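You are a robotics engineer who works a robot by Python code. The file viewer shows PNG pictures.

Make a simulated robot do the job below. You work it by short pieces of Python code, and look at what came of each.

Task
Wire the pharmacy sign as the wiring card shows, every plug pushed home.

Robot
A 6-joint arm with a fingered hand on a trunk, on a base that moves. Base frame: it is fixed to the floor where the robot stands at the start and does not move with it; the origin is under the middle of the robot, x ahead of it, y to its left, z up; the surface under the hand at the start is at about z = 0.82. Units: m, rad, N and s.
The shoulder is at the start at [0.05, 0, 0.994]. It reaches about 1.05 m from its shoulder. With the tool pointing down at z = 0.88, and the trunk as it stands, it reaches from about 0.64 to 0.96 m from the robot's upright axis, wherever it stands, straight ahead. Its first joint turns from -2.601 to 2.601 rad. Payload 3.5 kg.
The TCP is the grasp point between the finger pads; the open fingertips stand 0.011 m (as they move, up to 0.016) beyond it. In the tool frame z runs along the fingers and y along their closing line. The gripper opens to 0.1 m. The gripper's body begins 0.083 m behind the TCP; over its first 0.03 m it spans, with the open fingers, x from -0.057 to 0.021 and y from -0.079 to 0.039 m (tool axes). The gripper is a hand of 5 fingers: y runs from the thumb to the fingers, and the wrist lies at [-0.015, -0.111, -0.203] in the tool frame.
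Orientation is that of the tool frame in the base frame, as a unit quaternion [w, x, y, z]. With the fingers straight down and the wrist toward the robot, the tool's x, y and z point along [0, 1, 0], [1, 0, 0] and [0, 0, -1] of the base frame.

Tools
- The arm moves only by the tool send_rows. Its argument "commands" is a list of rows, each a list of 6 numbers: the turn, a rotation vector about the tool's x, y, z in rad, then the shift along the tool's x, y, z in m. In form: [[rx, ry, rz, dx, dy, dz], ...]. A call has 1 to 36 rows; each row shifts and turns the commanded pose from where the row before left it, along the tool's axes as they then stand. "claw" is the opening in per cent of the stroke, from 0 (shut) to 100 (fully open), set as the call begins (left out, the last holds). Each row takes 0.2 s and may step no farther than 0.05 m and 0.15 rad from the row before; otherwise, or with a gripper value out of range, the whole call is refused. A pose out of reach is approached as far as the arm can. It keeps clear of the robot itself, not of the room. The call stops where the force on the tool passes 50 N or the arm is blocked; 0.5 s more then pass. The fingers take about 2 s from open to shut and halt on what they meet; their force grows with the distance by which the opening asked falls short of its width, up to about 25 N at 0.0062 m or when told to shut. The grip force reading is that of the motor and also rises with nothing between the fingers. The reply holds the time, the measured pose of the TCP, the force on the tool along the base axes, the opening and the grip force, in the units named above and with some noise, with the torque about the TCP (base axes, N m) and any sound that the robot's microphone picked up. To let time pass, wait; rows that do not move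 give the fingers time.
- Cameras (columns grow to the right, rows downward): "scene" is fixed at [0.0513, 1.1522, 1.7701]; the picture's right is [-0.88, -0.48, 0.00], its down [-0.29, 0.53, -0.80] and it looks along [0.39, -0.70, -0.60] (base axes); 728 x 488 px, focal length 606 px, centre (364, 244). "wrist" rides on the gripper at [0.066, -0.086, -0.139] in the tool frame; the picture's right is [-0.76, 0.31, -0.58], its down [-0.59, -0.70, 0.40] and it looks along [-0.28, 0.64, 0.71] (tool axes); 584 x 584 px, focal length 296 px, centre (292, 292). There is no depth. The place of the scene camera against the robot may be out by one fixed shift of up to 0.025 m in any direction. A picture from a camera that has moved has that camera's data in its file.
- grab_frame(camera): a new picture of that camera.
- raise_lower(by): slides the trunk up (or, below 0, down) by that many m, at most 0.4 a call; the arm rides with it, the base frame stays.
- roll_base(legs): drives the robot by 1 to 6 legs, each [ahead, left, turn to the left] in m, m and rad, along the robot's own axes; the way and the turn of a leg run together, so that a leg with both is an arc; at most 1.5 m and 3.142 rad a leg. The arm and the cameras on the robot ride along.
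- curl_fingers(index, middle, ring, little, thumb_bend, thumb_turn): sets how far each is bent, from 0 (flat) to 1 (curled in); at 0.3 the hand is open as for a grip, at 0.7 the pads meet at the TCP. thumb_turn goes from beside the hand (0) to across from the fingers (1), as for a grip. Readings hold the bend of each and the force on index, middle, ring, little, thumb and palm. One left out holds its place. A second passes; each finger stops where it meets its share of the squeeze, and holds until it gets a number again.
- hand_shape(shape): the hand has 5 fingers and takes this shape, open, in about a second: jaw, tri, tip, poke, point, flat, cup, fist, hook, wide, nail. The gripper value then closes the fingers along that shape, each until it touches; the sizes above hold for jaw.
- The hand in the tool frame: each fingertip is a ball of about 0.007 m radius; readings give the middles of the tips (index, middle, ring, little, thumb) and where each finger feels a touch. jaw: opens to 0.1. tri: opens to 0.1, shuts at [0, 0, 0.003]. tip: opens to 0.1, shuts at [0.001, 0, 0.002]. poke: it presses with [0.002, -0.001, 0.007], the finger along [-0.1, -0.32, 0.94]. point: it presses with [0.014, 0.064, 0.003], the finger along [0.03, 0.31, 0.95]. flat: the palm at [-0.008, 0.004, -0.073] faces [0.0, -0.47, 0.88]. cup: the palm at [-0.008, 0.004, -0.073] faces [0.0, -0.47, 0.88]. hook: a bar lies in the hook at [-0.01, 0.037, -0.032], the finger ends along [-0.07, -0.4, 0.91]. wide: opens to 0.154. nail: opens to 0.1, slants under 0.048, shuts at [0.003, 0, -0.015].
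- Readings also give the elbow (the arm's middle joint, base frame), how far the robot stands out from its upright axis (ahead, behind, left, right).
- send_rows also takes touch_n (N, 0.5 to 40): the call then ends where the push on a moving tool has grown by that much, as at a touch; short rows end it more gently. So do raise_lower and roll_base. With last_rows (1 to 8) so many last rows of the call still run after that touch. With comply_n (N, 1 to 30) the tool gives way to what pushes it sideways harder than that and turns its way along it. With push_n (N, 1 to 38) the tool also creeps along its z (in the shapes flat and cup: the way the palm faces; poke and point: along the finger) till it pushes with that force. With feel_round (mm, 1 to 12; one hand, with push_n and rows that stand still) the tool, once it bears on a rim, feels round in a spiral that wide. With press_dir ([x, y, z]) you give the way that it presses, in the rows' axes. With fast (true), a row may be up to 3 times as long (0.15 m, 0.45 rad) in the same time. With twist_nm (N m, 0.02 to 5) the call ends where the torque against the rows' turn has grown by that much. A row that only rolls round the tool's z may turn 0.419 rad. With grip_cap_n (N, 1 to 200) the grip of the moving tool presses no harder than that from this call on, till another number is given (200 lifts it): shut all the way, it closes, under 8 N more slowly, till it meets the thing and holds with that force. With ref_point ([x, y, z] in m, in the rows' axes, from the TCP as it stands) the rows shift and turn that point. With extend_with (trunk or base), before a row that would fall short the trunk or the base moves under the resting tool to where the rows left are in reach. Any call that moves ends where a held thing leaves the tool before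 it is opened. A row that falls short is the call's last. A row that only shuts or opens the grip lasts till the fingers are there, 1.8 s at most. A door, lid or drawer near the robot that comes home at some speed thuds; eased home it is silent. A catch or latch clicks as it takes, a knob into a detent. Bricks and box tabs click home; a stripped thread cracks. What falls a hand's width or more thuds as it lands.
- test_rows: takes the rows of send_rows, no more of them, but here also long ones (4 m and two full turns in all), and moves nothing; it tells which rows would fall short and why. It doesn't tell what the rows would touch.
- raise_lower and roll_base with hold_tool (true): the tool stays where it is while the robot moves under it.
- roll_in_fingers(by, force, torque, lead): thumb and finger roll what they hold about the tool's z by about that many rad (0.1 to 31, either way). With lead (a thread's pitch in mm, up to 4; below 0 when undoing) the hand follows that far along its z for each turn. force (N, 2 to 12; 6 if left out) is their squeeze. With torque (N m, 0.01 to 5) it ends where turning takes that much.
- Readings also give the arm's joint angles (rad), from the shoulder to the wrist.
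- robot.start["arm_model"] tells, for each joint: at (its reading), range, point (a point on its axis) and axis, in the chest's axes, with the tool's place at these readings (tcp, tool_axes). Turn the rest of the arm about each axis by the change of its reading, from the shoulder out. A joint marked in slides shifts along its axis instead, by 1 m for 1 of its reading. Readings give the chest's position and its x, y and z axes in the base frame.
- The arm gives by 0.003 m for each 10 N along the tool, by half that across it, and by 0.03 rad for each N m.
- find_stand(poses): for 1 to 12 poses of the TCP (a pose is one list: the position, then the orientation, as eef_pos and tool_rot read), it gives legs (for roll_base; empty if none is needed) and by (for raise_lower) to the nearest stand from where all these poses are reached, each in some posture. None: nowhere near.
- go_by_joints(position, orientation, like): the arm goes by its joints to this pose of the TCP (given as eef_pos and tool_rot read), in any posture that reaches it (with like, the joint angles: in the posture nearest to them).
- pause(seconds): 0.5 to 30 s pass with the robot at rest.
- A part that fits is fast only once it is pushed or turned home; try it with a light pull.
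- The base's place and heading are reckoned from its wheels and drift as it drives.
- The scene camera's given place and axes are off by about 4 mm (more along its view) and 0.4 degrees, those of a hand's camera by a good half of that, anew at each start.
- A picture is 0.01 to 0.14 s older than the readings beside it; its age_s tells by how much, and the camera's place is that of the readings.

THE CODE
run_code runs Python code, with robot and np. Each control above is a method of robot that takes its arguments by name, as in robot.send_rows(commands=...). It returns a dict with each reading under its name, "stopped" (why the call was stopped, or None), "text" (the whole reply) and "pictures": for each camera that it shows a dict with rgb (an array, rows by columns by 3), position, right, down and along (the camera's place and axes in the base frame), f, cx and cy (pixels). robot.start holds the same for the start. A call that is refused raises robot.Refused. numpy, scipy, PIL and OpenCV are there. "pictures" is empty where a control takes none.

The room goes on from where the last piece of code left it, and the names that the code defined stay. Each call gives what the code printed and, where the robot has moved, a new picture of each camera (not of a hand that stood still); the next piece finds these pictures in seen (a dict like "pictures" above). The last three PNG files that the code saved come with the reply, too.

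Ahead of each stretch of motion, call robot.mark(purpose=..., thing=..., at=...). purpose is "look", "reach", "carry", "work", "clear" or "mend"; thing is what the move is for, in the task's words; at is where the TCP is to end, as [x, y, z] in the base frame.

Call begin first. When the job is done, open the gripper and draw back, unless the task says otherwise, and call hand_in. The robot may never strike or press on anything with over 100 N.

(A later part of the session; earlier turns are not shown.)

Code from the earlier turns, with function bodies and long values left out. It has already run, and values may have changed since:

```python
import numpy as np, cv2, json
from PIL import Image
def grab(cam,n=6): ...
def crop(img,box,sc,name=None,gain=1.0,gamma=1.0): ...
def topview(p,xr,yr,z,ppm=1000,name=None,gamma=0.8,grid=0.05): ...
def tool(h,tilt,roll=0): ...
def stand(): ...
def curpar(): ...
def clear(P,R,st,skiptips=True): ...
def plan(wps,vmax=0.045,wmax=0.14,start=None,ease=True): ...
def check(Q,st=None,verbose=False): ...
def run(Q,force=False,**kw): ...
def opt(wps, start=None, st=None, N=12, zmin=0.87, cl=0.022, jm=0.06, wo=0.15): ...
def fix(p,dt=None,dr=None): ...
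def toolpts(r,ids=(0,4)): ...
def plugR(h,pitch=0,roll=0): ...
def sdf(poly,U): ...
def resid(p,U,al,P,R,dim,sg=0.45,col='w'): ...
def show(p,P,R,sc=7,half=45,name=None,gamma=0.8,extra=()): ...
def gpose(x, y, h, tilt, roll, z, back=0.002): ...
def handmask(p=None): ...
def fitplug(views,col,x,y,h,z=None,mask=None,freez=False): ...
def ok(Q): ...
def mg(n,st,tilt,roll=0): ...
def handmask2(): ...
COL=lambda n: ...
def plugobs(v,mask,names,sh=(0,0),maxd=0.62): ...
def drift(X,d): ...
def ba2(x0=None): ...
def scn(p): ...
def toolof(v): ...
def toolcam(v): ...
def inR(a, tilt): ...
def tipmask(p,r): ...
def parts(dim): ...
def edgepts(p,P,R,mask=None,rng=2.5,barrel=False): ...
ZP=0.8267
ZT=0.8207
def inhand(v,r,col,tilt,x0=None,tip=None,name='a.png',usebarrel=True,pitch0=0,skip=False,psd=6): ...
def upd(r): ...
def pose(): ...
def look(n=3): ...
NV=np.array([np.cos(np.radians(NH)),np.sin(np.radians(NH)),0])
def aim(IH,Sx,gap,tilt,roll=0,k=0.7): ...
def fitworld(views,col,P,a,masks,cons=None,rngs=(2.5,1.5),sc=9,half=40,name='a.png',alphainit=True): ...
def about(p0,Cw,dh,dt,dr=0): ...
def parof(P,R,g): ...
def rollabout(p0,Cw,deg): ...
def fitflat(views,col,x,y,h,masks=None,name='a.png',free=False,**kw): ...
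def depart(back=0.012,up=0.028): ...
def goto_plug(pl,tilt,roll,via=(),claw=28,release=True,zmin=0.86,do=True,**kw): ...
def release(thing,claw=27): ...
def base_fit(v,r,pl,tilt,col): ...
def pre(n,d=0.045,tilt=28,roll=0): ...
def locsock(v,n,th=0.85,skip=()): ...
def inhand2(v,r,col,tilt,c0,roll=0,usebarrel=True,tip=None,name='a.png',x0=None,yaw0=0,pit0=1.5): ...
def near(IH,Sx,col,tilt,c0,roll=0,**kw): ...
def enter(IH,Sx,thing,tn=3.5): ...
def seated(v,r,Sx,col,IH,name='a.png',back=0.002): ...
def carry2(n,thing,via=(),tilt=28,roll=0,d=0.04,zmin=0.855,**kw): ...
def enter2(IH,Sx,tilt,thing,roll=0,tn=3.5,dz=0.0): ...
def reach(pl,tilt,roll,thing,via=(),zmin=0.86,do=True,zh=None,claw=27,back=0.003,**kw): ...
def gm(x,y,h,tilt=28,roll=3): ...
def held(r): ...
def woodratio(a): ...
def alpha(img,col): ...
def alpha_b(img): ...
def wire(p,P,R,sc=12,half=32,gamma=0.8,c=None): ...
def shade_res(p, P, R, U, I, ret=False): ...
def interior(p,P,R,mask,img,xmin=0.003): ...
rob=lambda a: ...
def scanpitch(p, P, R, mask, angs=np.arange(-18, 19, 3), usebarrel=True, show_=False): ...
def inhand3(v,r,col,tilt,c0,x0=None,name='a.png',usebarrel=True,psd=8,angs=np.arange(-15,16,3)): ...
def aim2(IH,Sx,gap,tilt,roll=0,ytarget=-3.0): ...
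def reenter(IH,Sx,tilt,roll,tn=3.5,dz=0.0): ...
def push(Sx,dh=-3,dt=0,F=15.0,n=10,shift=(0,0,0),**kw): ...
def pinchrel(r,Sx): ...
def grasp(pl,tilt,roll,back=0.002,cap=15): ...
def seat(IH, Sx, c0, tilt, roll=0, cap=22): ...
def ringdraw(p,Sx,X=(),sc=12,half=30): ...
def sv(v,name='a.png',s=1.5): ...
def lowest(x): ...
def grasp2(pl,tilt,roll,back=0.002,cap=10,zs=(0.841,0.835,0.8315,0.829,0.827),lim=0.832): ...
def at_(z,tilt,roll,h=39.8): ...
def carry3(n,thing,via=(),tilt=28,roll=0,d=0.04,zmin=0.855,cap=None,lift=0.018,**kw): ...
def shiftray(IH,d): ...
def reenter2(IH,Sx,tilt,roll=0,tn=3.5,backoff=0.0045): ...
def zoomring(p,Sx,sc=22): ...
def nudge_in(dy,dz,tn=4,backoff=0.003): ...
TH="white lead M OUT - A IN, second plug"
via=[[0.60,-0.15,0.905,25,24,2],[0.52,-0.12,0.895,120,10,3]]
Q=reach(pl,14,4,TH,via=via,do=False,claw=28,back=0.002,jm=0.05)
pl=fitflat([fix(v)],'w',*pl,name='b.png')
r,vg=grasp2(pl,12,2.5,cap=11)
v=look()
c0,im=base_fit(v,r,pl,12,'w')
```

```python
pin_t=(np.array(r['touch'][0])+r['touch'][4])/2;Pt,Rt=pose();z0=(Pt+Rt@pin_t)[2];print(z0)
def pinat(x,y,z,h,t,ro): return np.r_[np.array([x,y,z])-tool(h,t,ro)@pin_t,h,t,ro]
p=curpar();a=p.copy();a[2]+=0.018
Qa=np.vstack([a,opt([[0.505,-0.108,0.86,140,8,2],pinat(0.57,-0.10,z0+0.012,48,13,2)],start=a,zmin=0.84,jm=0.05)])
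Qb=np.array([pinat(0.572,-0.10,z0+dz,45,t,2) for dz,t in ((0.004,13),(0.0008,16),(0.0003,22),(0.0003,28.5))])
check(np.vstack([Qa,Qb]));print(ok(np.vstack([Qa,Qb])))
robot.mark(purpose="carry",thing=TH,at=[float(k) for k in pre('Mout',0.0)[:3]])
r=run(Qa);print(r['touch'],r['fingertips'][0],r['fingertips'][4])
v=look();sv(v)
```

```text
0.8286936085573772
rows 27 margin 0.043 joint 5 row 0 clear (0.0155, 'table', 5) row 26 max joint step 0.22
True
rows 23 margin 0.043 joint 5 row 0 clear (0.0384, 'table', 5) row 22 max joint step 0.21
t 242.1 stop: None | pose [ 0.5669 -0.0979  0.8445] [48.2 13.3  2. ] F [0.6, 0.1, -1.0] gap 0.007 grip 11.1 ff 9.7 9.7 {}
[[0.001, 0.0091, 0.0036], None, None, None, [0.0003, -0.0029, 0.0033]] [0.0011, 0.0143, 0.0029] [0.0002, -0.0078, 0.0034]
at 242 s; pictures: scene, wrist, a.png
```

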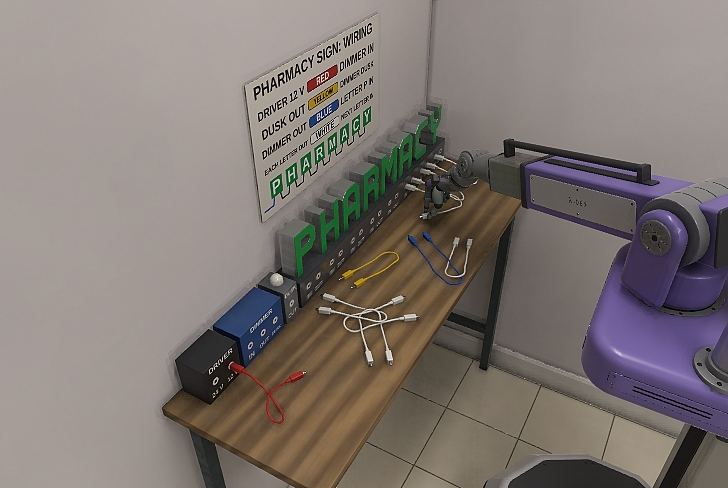

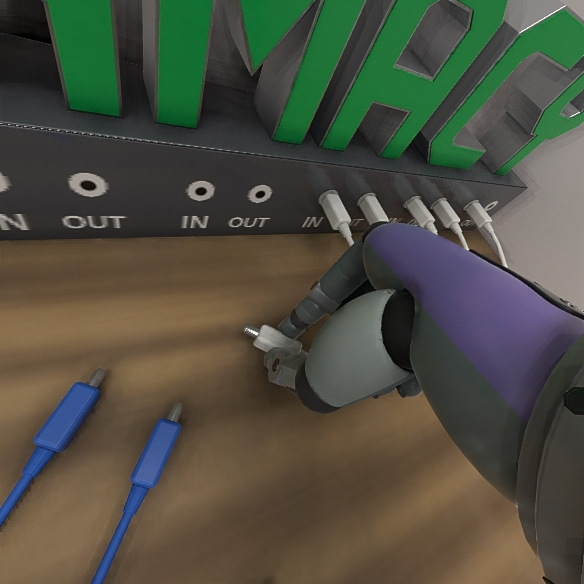

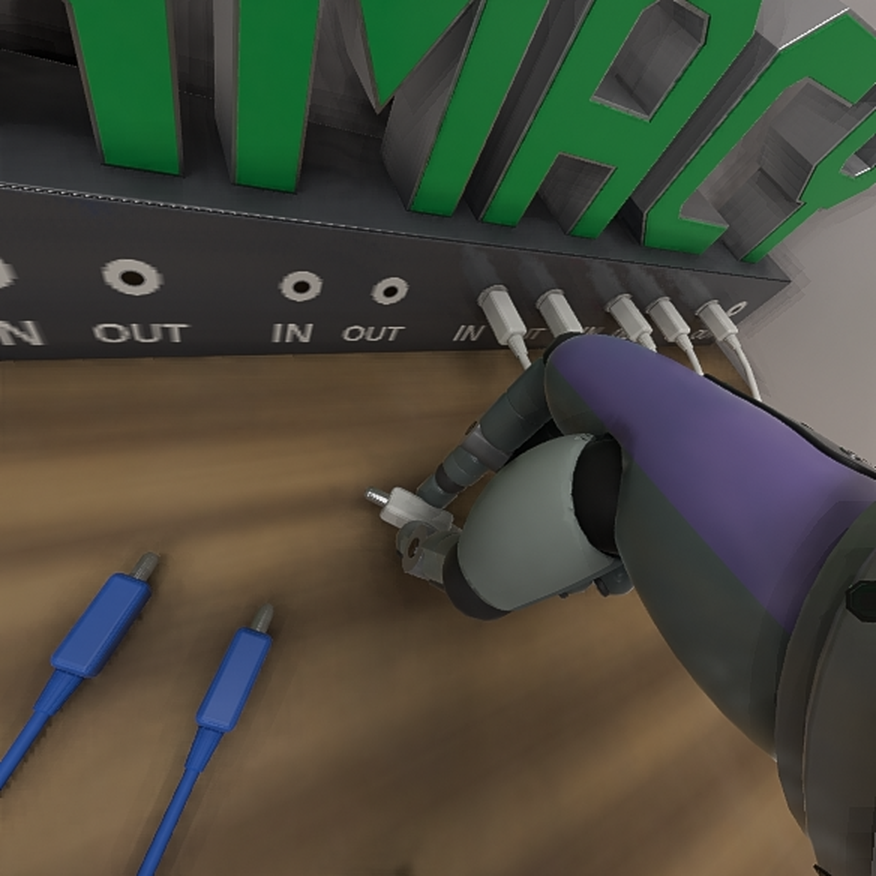

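```python
VM=v
r=run(Qb,touch_n=7);print(r['touch'],r['fingertips'][0],r['fingertips'][4],toolpts(r)[:,2])
v=look(4)
def base_fit2(v,r,h,col,pin=None):
    # held plug resting on the table: lowest edge on the table, pitch nearly free
    p=fix(v);Pt,Rt=toolof(v);f=(np.array(r['fingertips'][0])+r['fingertips'][4])/2;mid=Pt+Rt@f
    cons=lambda x:np.r_[(lowest(x)-ZT-0.0002)/0.0003,x[4]/3,(x[5]+2)/6,(x[3]-h-1.5)/2.5,((mid-x[:3])@plugR(*x[3:]))[1]/0.001]
    rr=dict(r)
    x,ims=fitworld([p],col,[mid[0],mid[1],ZP],[h,0,0],[tipmask(toolcam(v),rr)],cons,name=None)
    R=plugR(*x[3:]);print('on table: c(tool)',np.round(Rt.T@(x[:3]-Pt)*1000,1),'dyaw %.1f'%(x[3]-h),'pitch %.1f roll %.1f'%(x[4],x[5]),'pinch in plug',np.round((mid-x[:3])@R*1000,1))
    return Rt.T@(x[:3]-Pt),ims[0]
c1,im=base_fit2(v,r,curpar()[3],'w');Image.fromarray(im).save('a.png')
```

```text
rows 4 margin 0.496 joint 3 row 2 clear (0.0155, 'table', 5) row 3 max joint step 0.22
t 243.6 stop: None | pose [ 0.5707 -0.0991  0.8317] [45.1 28.1  1.8] F [-0.1, 0.5, 1.8] gap 0.007 grip 11.4 ff 10.2 10.0 {}
[[0.001, 0.0091, 0.0035], None, None, None, [0.0002, -0.0026, 0.0024]] [0.0011, 0.0143, 0.0029] [0.0002, -0.0078, 0.0034] [0.8292 0.829 ]
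on table: c(tool) [2.2 3.4 6.7] dyaw -0.9 pitch 2.4 roll -2.3 pinch in plug [-3.  -0.1  2.5]
at 244 s; pictures: scene, wrist, a.png
```

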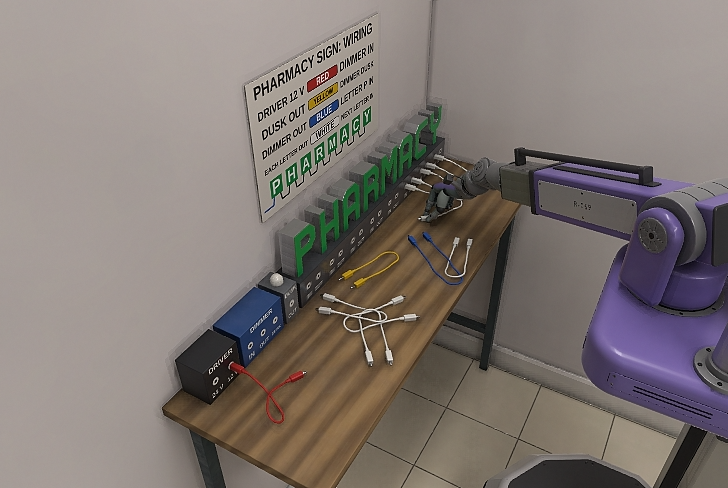

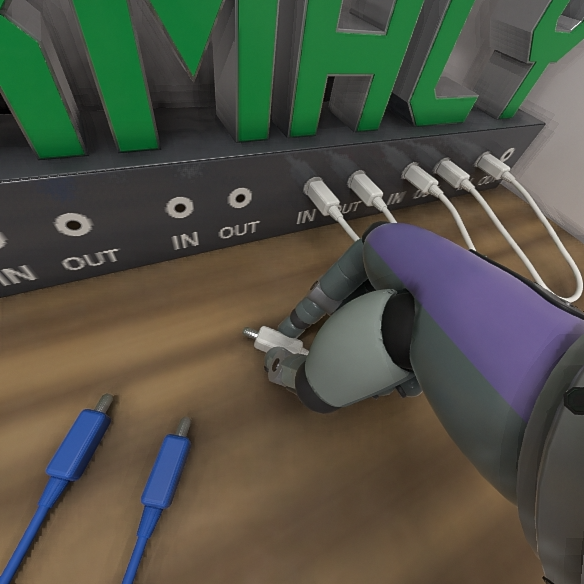

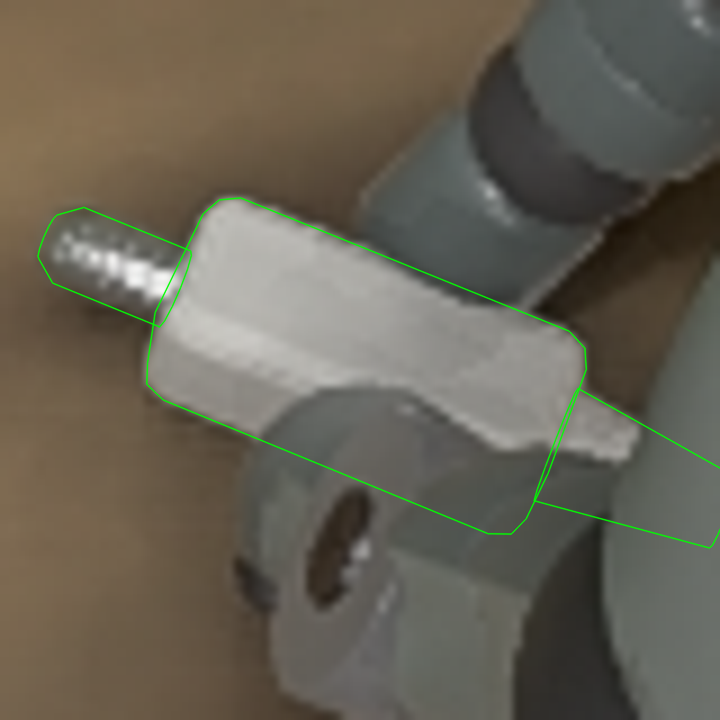

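```python
c0=c1
r=carry3('Mout',TH,d=0.035);print(r['touch'],r['fingertips'][0],r['fingertips'][4])
v=look(6);Sx=locsock(v,'Mout');print(Sx);IH=inhand3(v,r,'w',28,c0)
```

```text
rows 7 margin 0.413 joint 3 row 2 clear (0.0392, 'table', 5) row 0 max joint step 0.37
rows 8 margin 0.413 joint 3 row 3 clear (0.0348, 'table', 5) row 0 max joint step 0.37
t 245.7 stop: None | pose [ 0.607  -0.1062  0.8675] [-0.5 28.1  0.3] F [-0.4, -0.3, 0.8] gap 0.0069 grip 10.9 ff 9.5 9.6 {}
[[0.0009, 0.0088, 0.003], None, None, None, [-0.0002, -0.0033, 0.0032]] [0.0011, 0.0143, 0.0029] [0.0002, -0.0078, 0.0034]
socket Mout offset mm [-0.  -1.   0.3] {'Rout': 0.93, 'Min': 0.94, 'Mout': 0.94} rms 0.22
[ 0.671  -0.1101  0.8644]
in hand c [2.2 3.3 6.9] ypr [-5.3  3.6 -1.1] contacts [[-2.3, -5.8, 2.8], [-4.3, 6.1, 2.5]] tip [23.4  5.4 16.4]
scan {-15: np.float64(22.3), -12: np.float64(17.4), -9: np.float64(14.4), -6: np.float64(12.6), -3: np.float64(11.2), 0: np.float64(8.8), 3: np.float64(5.9), 6: np.float64(3.1), 9: np.float64(0.6), 12: np.float64(0.0), 15: np.float64(1.9)}
  final c [2.2 3.2 6.9] ypr [-1.1 11.1 -2.1] pitch sd 3.6 tip [24.5  3.7 13.6]
at 246 s; pictures: scene, wrist, a.png
```

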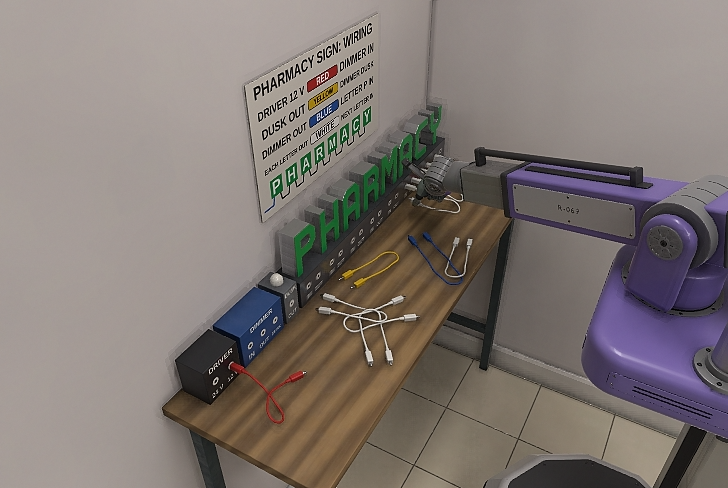

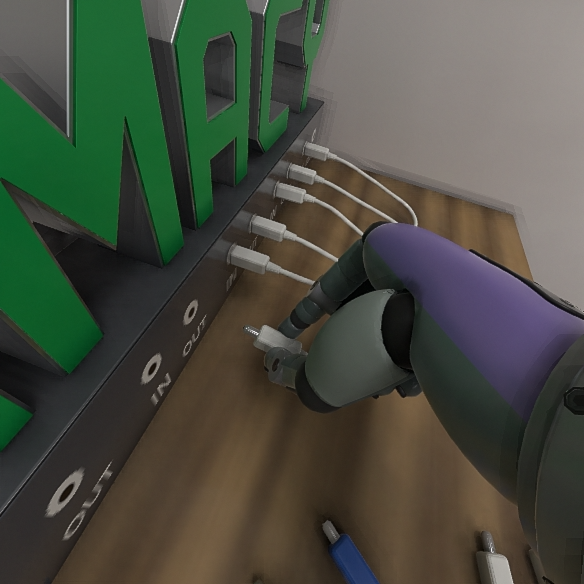

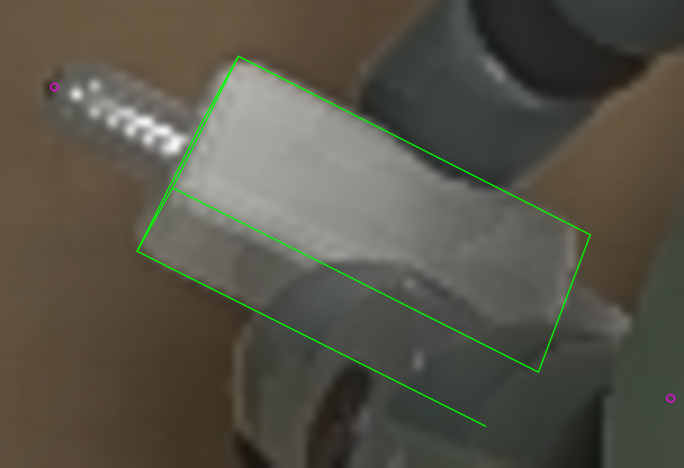

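```python
b=(232,312,322,372)
Image.fromarray(np.vstack([np.array(crop(q['rgb'],b,10,gamma=0.7)) for q in (VM,v)])).save('b.png')
c00=np.array([0.003,0.0034,0.0055])
Ia=inhand3(VM,r,'w',12,c00,name='c.png');Ib=inhand3(v,r,'w',16,c00+[0,0,0.0005],name='a.png')
```

```text
in hand c [2.8 2.7 5.7] ypr [ 2.2  1.2 -3.9] contacts [[-2.6, -6.1, 1.9], [-3.2, 6.0, 2.3]] tip [25.6  1.8 10.1]
scan {-15: np.float64(5.7), -12: np.float64(3.0), -9: np.float64(0.7), -6: np.float64(0.0), -3: np.float64(2.5), 0: np.float64(7.1), 3: np.float64(13.6), 6: np.float64(21.5), 9: np.float64(30.3), 12: np.float64(38.4), 15: np.float64(49.0)}
  final c [2.8 2.7 5.7] ypr [-0.9 -4.3 -3.6] pitch sd 2.6 tip [25.2  3.1 12.3]
in hand c [2.4 2.9 6.2] ypr [ 0.3  1.6 -3.6] contacts [[-2.3, -6.1, 2.3], [-3.2, 6.0, 2.6]] tip [25.   2.8 11.9]
scan {-15: np.float64(13.8), -12: np.float64(10.5), -9: np.float64(6.7), -6: np.float64(2.7), -3: np.float64(0.0), 0: np.float64(0.0), 3: np.float64(3.3), 6: np.float64(11.5), 9: np.float64(23.6), 12: np.float64(39.6), 15: np.float64(55.3)}
  final c [2.4 2.9 6.2] ypr [-0.5  0.2 -4. ] pitch sd 2.5 tip [24.8  3.1 12.5]
at 246 s; pictures: b.png, c.png, a.png
```

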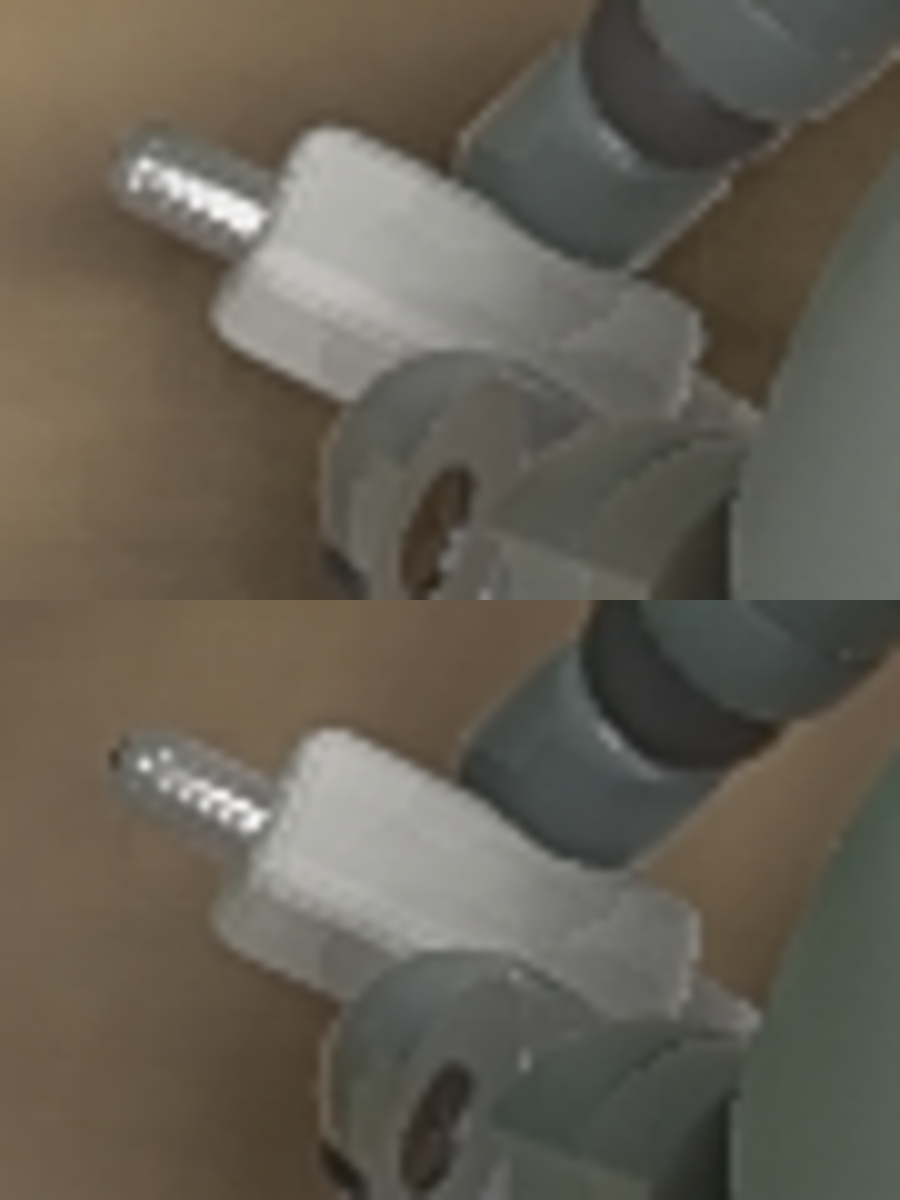

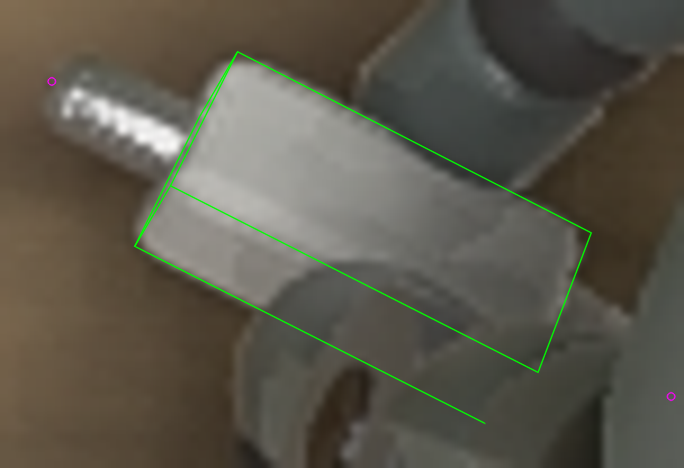

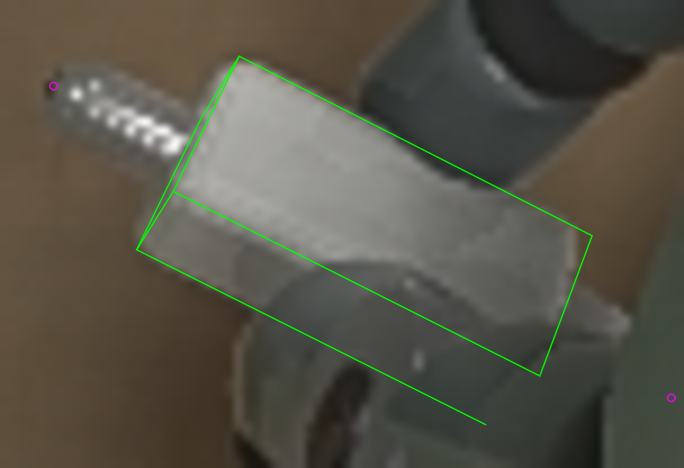

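```python
IH=shiftray(Ib,0.0005);IH['x']=Ib['x'].copy();IH['x'][4]=0
g=aim2(IH,Sx,-0.0094,19,13);print(g,clear(g[:3],tool(*g[3:]),stand()))
def enter3(IH,Sx,tilt,thing,roll=0,tn=4.0):
    g=aim2(IH,Sx,0.0,tilt,roll);p=curpar();Pt,Rt=pose();gap=(Sx-Pt-Rt@IH['tip'])@NV
    at=lambda d:g+np.r_[NV*d,0,0,0]
    a=at(-min(0.014,gap*0.45));Q=np.vstack([plan([a],wmax=0.10,vmax=0.012,ease=False)]+[at(d) for d in (-0.008,-0.003,0.001,0.005,0.0085) if d>-gap*0.4])
    robot.mark(purpose="work",thing=thing,at=[float(k) for k in at(0.0094)[:3]])
    r=run(Q,touch_n=tn,force=True);v=look(6);Pt,Rt=pose();e=Pt+Rt@IH['tip']-Sx;print('tip-socket mm',np.round(e*1000,1),r.get('heard'))
    return e,v,r
e,v,r=enter3(IH,Sx,19,"white lead's plug into M OUT",roll=13);pinchrel(r,Sx);print(r['touch'],r['fingertips'][0],r['fingertips'][4])
Image.fromarray(zoomring(fix(v),Sx)).save('a.png')
```

```text
[ 0.6531 -0.1068  0.8686 -3.109  18.4133 12.987 ] (0.0106, 'letters', 12)
rows 8 margin 0.618 joint 3 row 0 clear (0.0109, 'letters', 12) row 7 max joint step 0.10
t 248.2 stop: stopped in row 8: the force on the tool changed by as much as was asked; the commanded pose now lies on the row's line, as far along as the tool got | pose [ 0.6446 -0.106   0.8664] [-3.1 18.5 13. ] F [-1.4, 0.2, 1.3] gap 0.007 grip 11.2 ff 9.6 9.9 {}
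tip-socket mm [ 1.7 -0.  -1.8] None
pinch-socket mm [-24.6   1.   -1.1]
[[0.0005, 0.0093, 0.0034], None, None, None, [-0.0002, -0.0032, 0.0028]] [0.0011, 0.0143, 0.0029] [0.0002, -0.0078, 0.0034]
at 248 s; pictures: scene, wrist, a.png
```

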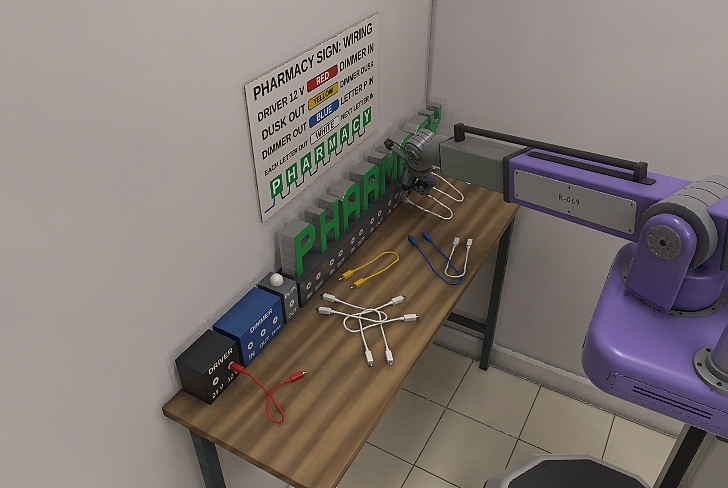

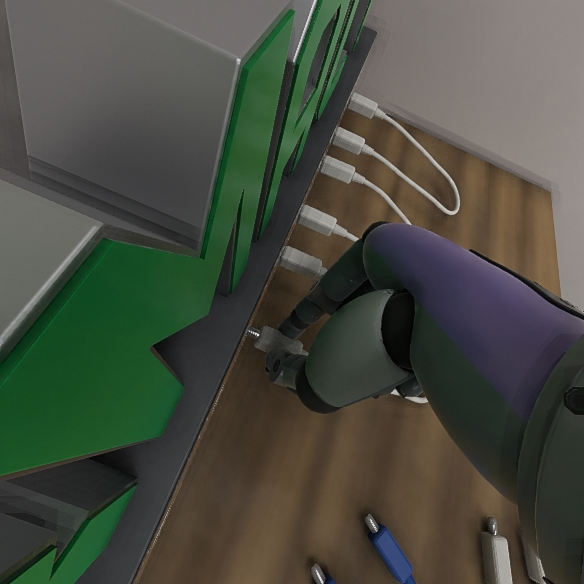

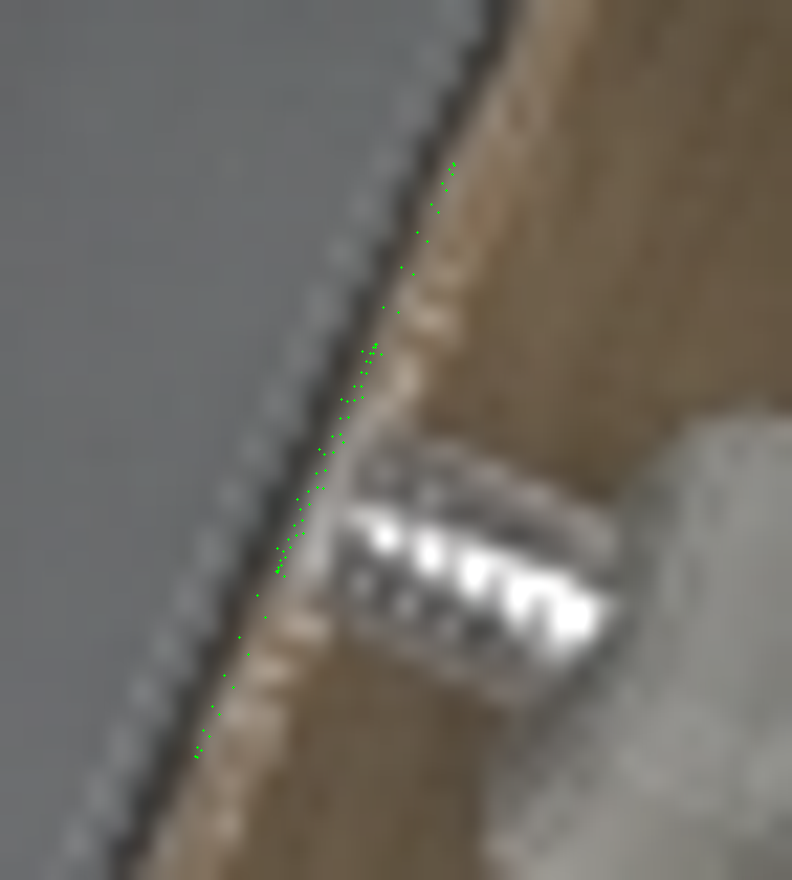

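```python
r,v=push(Sx,dh=-1,shift=(0,0,0.002),grip_cap_n=22);print(r.get('heard'));pinchrel(r,Sx);print(r['touch'],r['fingertips'][0],r['fingertips'][4])
crop(v['rgb'],(205,275,335,395),7,name='a.png',gamma=0.8)
```

```text
rows 10 margin 0.698 joint 1 row 0 clear (0.0131, 'letters', 12) row 0 max joint step 0.01
t 250.5 stop: None | pose [ 0.6502 -0.1056  0.8704] [-4.3 18.2 12.8] F [-12.5, -2.2, -0.2] gap 0.0062 grip 22.0 ff 21.4 21.0 {'mean force': [-10.87, -1.22, 0.23]}
None
pinch-socket mm [-20.9  -0.5   2.6]
[[-0.0001, 0.0098, 0.0025], None, None, None, [-0.0007, -0.0013, 0.0017]] [0.0016, 0.0132, 0.0031] [-0.0014, -0.0065, 0.0024]
at 251 s; pictures: scene, wrist, a.png
```

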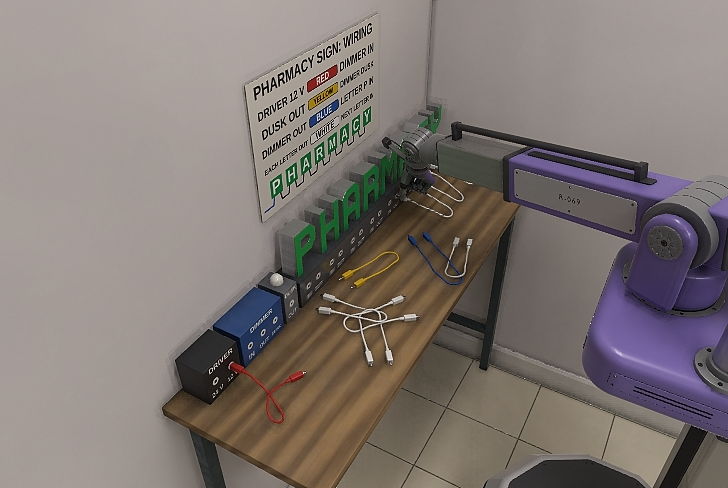

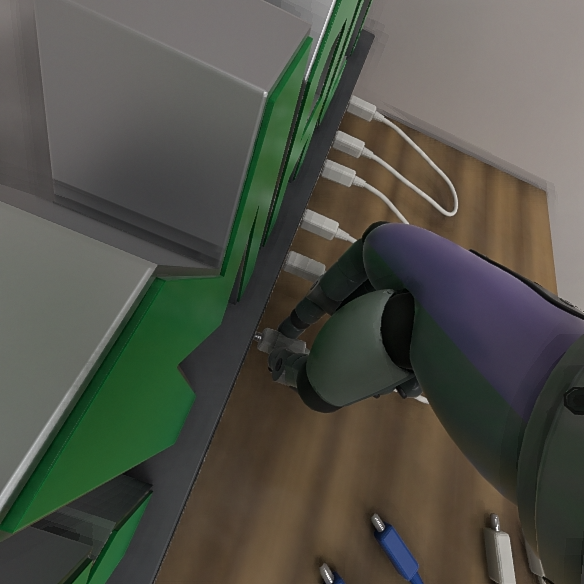

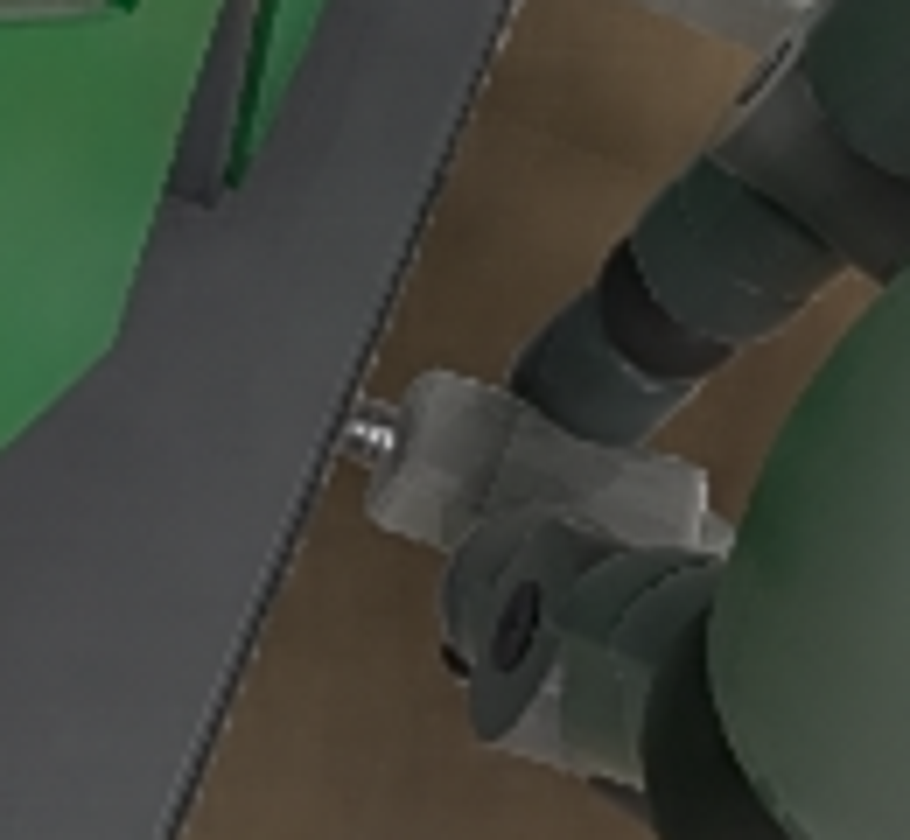

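```python
r,v=push(Sx,dh=-1.5,shift=(0,0.001,0),F=17,n=8);print(r.get('heard'));pinchrel(r,Sx);print(r['touch'],r['fingertips'][0],r['fingertips'][4])
crop(v['rgb'],(205,275,335,395),7,name='a.png',gamma=0.8)
```

```text
rows 8 margin 0.702 joint 1 row 0 clear (0.0118, 'letters', 12) row 2 max joint step 0.01
t 252.3 stop: None | pose [ 0.6541 -0.1047  0.8723] [-5.6 18.3 13. ] F [-14.8, -0.5, 3.7] gap 0.0062 grip 21.7 ff 22.0 20.9 {'mean force': [-14.0, -2.09, 2.28], 'heard': 'snap'}
snap
pinch-socket mm [-17.2   1.6   2.3]
[[-0.0004, 0.0098, 0.0033], None, None, None, [-0.0012, -0.0021, 0.0026]] [0.0011, 0.0138, 0.0031] [-0.0011, -0.0071, 0.0038]
at 252 s; pictures: scene, wrist, a.png
```

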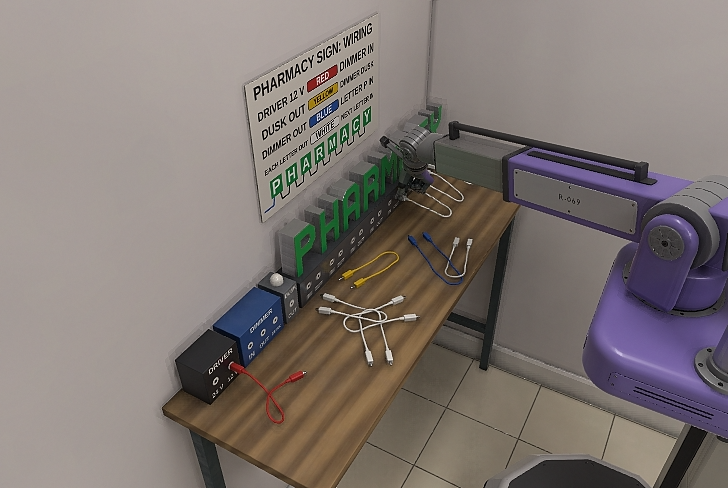

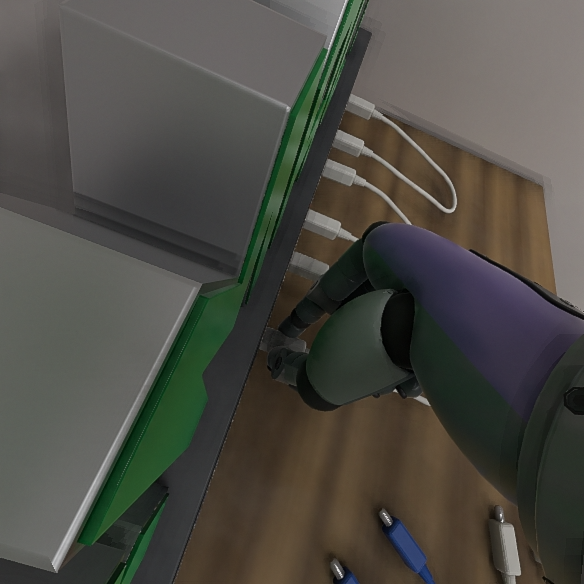

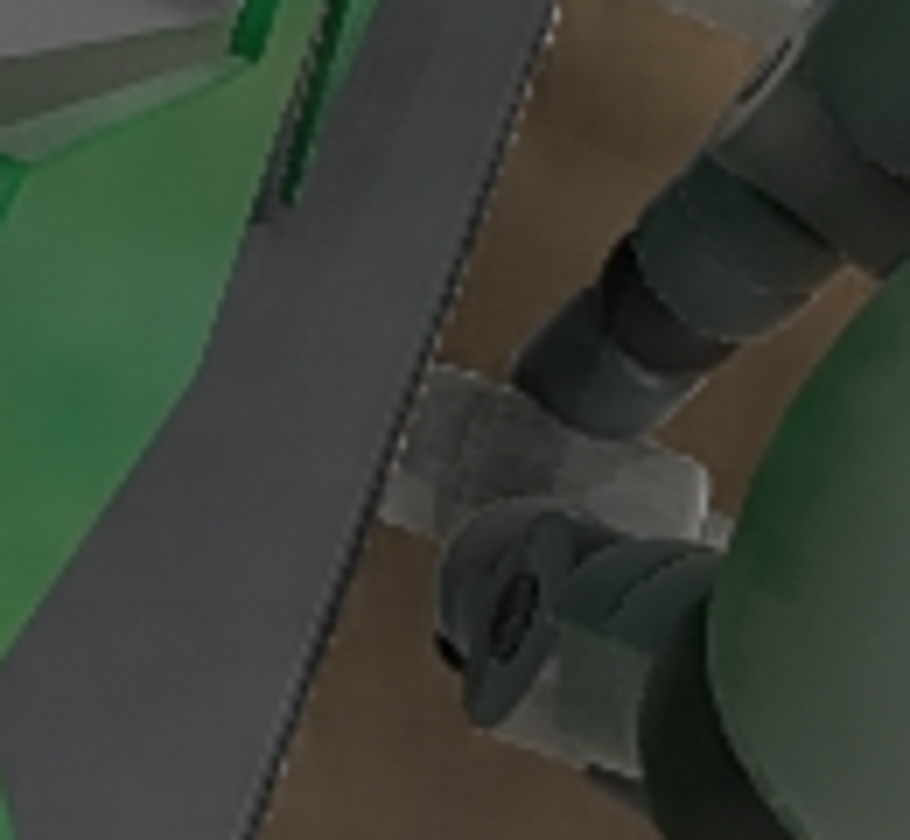

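```python
r=release("white lead M OUT - A IN")
v=look(4);S=scn(grab('scene',8));topview(S,(0.38,0.70),(0.15,0.70),ZP,2000,'b.png');sv(v)
pl=fitflat([S],'r',0.575,0.50,255,name='c.png');print(r['fingertips'])
```

```text
t 255.6 stop: None | pose [ 0.6466 -0.1049  0.8932] [-5.7 17.9 13. ] F [-0.8, 0.7, -1.0] gap 0.0332 grip 0.0 ff 0.0 0.0 {}
flat [0.5701 0.529  0.8267] [243.2  -0.    0. ]
[[-0.0003, 0.0212, 0.0037], [-0.0086, -0.0108, -0.0326], [-0.0239, -0.0173, -0.0423], [-0.0334, -0.0153, -0.0497], [0.0002, -0.0219, 0.002]]
at 256 s; pictures: scene, wrist, b.png, a.png, c.png
```

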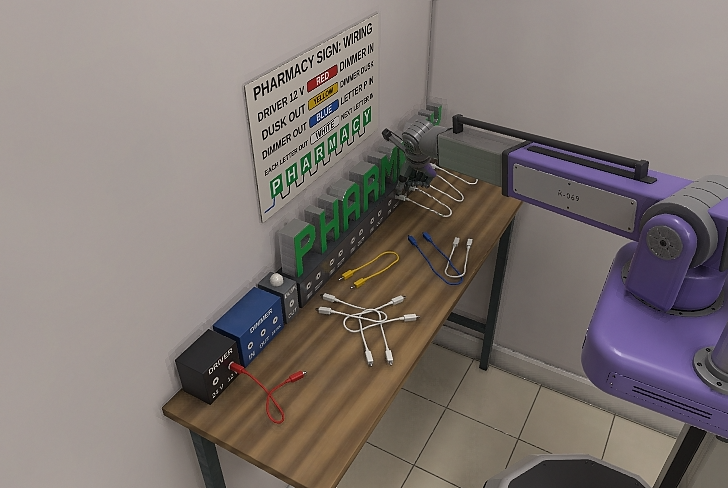

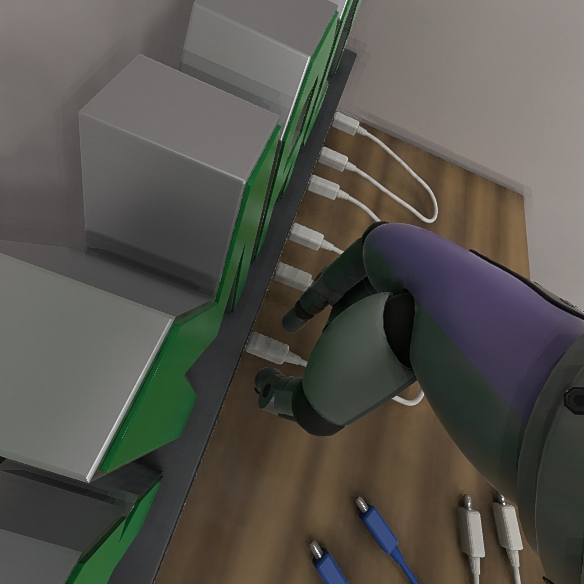

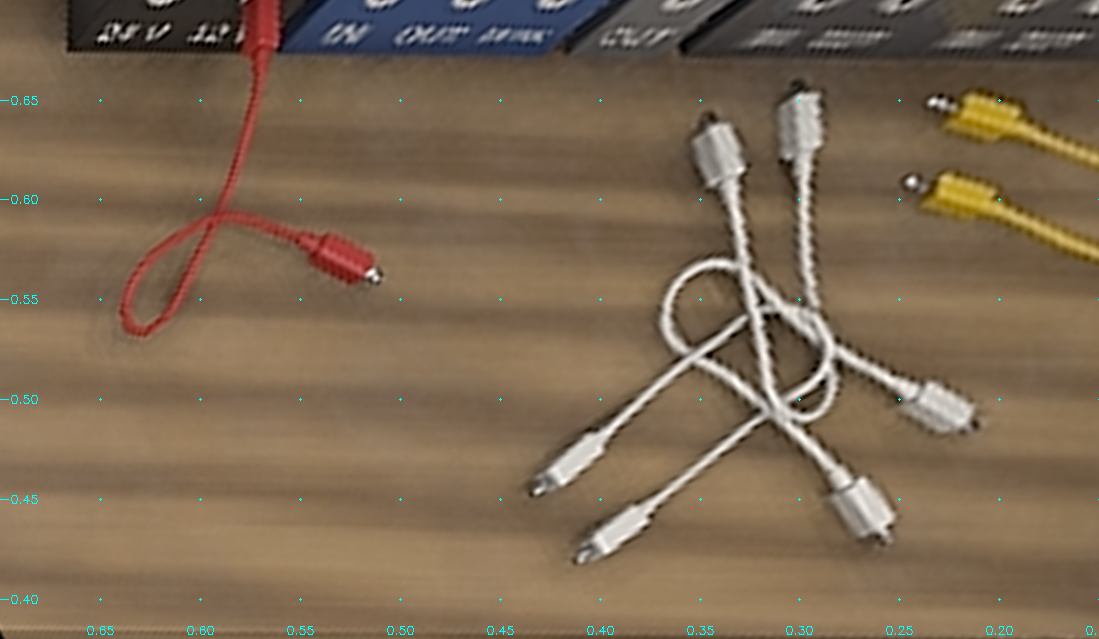

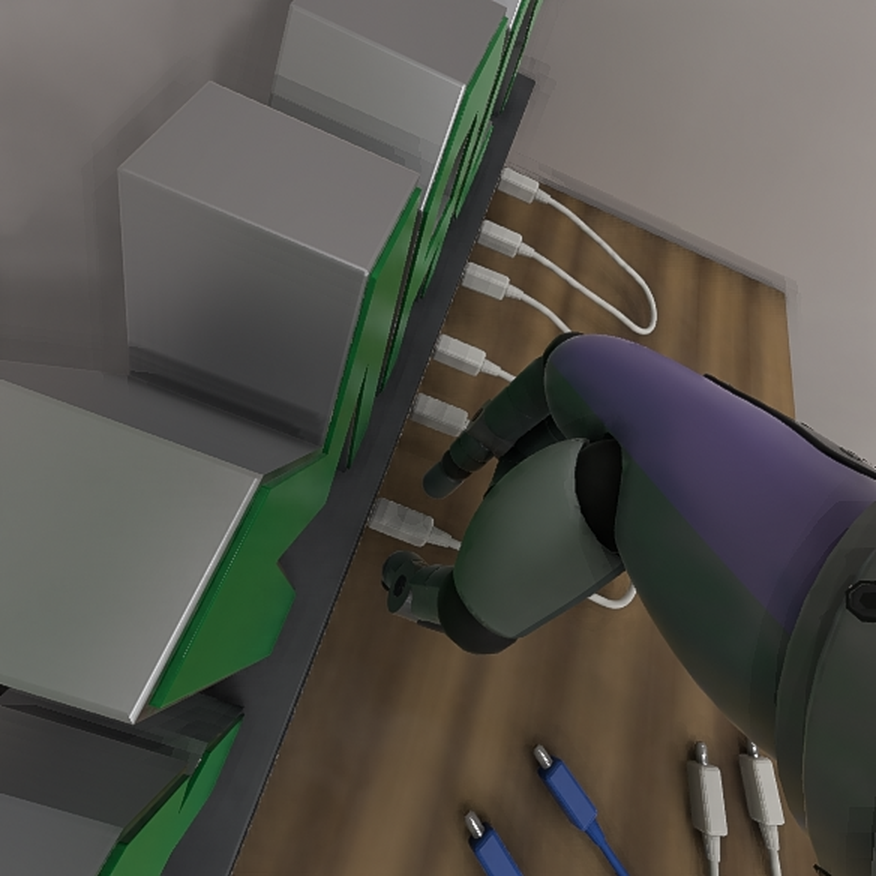

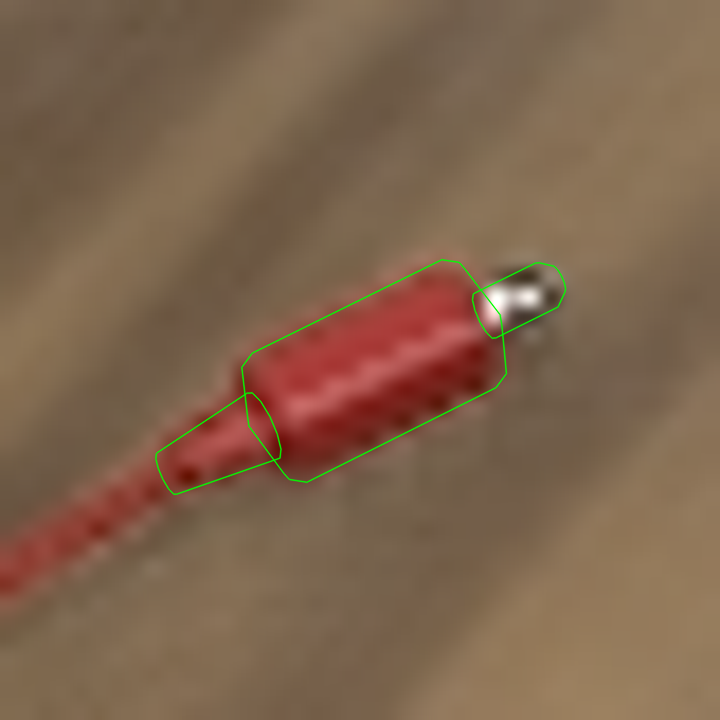

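```python
TH="red lead, second plug"
THB=np.array([0.0002,-0.0205,0.0025])
def thumbat(x,y,z,h=-8,t=28,ro=0): return np.r_[np.array([x,y,z])-tool(h,t,ro)@THB,h,t,ro]
def arc(pl,h,gap=0.014,piv=0.010,a=0.021):
    dd=lambda h:np.array([np.cos(np.radians(h)),np.sin(np.radians(h))]);P=pl[:2]-piv*dd(pl[2])
    return P+a*dd(h)-gap*dd(h+90)
for h in (-30,-20,-10): print(h,gm(0.585,0.533,h,28,2))
g=thumbat(*arc(pl,pl[2],0.019),0.852)
Q=opt([[0.605,-0.05,0.905,-3,24,6],[0.57,0.40,0.895,-6,28,0],g],zmin=0.85);check(Q);ok(Q)
robot.mark(purpose="reach",thing=TH,at=[float(k) for k in thumbat(*arc(pl,pl[2],0.019),0.8305)[:3]])
r=run(Q,claw=28);v=look(4);print(r['fingertips']);pl=fitflat([fix(v)],'r',*pl,name='b.png');sv(v)
```

```text
-30  0.02  0.04/6 c0.017
-20  0.14  0.16/6 c0.017
-10  0.26  0.28/6 c0.017
rows 16 margin 0.203 joint 3 row 5 clear (0.039, 'table', 5) row 15 max joint step 0.11
rows 16 margin 0.203 joint 3 row 5 clear (0.039, 'table', 5) row 15 max joint step 0.11
t 260.5 stop: None | pose [0.547  0.5067 0.8534] [-8.2 28.4 -0.1] F [0.9, -0.3, -0.4] gap 0.0311 grip 0.1 ff 0.0 0.0 {}
[[0.0005, 0.0208, 0.004], [-0.0089, -0.0121, -0.0319], [-0.0239, -0.0161, -0.0407], [-0.032, -0.0155, -0.0489], [-0.0002, -0.022, 0.0026]]
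flat [0.5704 0.5281 0.8267] [241.9  -0.    3.4]
at 260 s; pictures: scene, wrist, b.png, a.png
```

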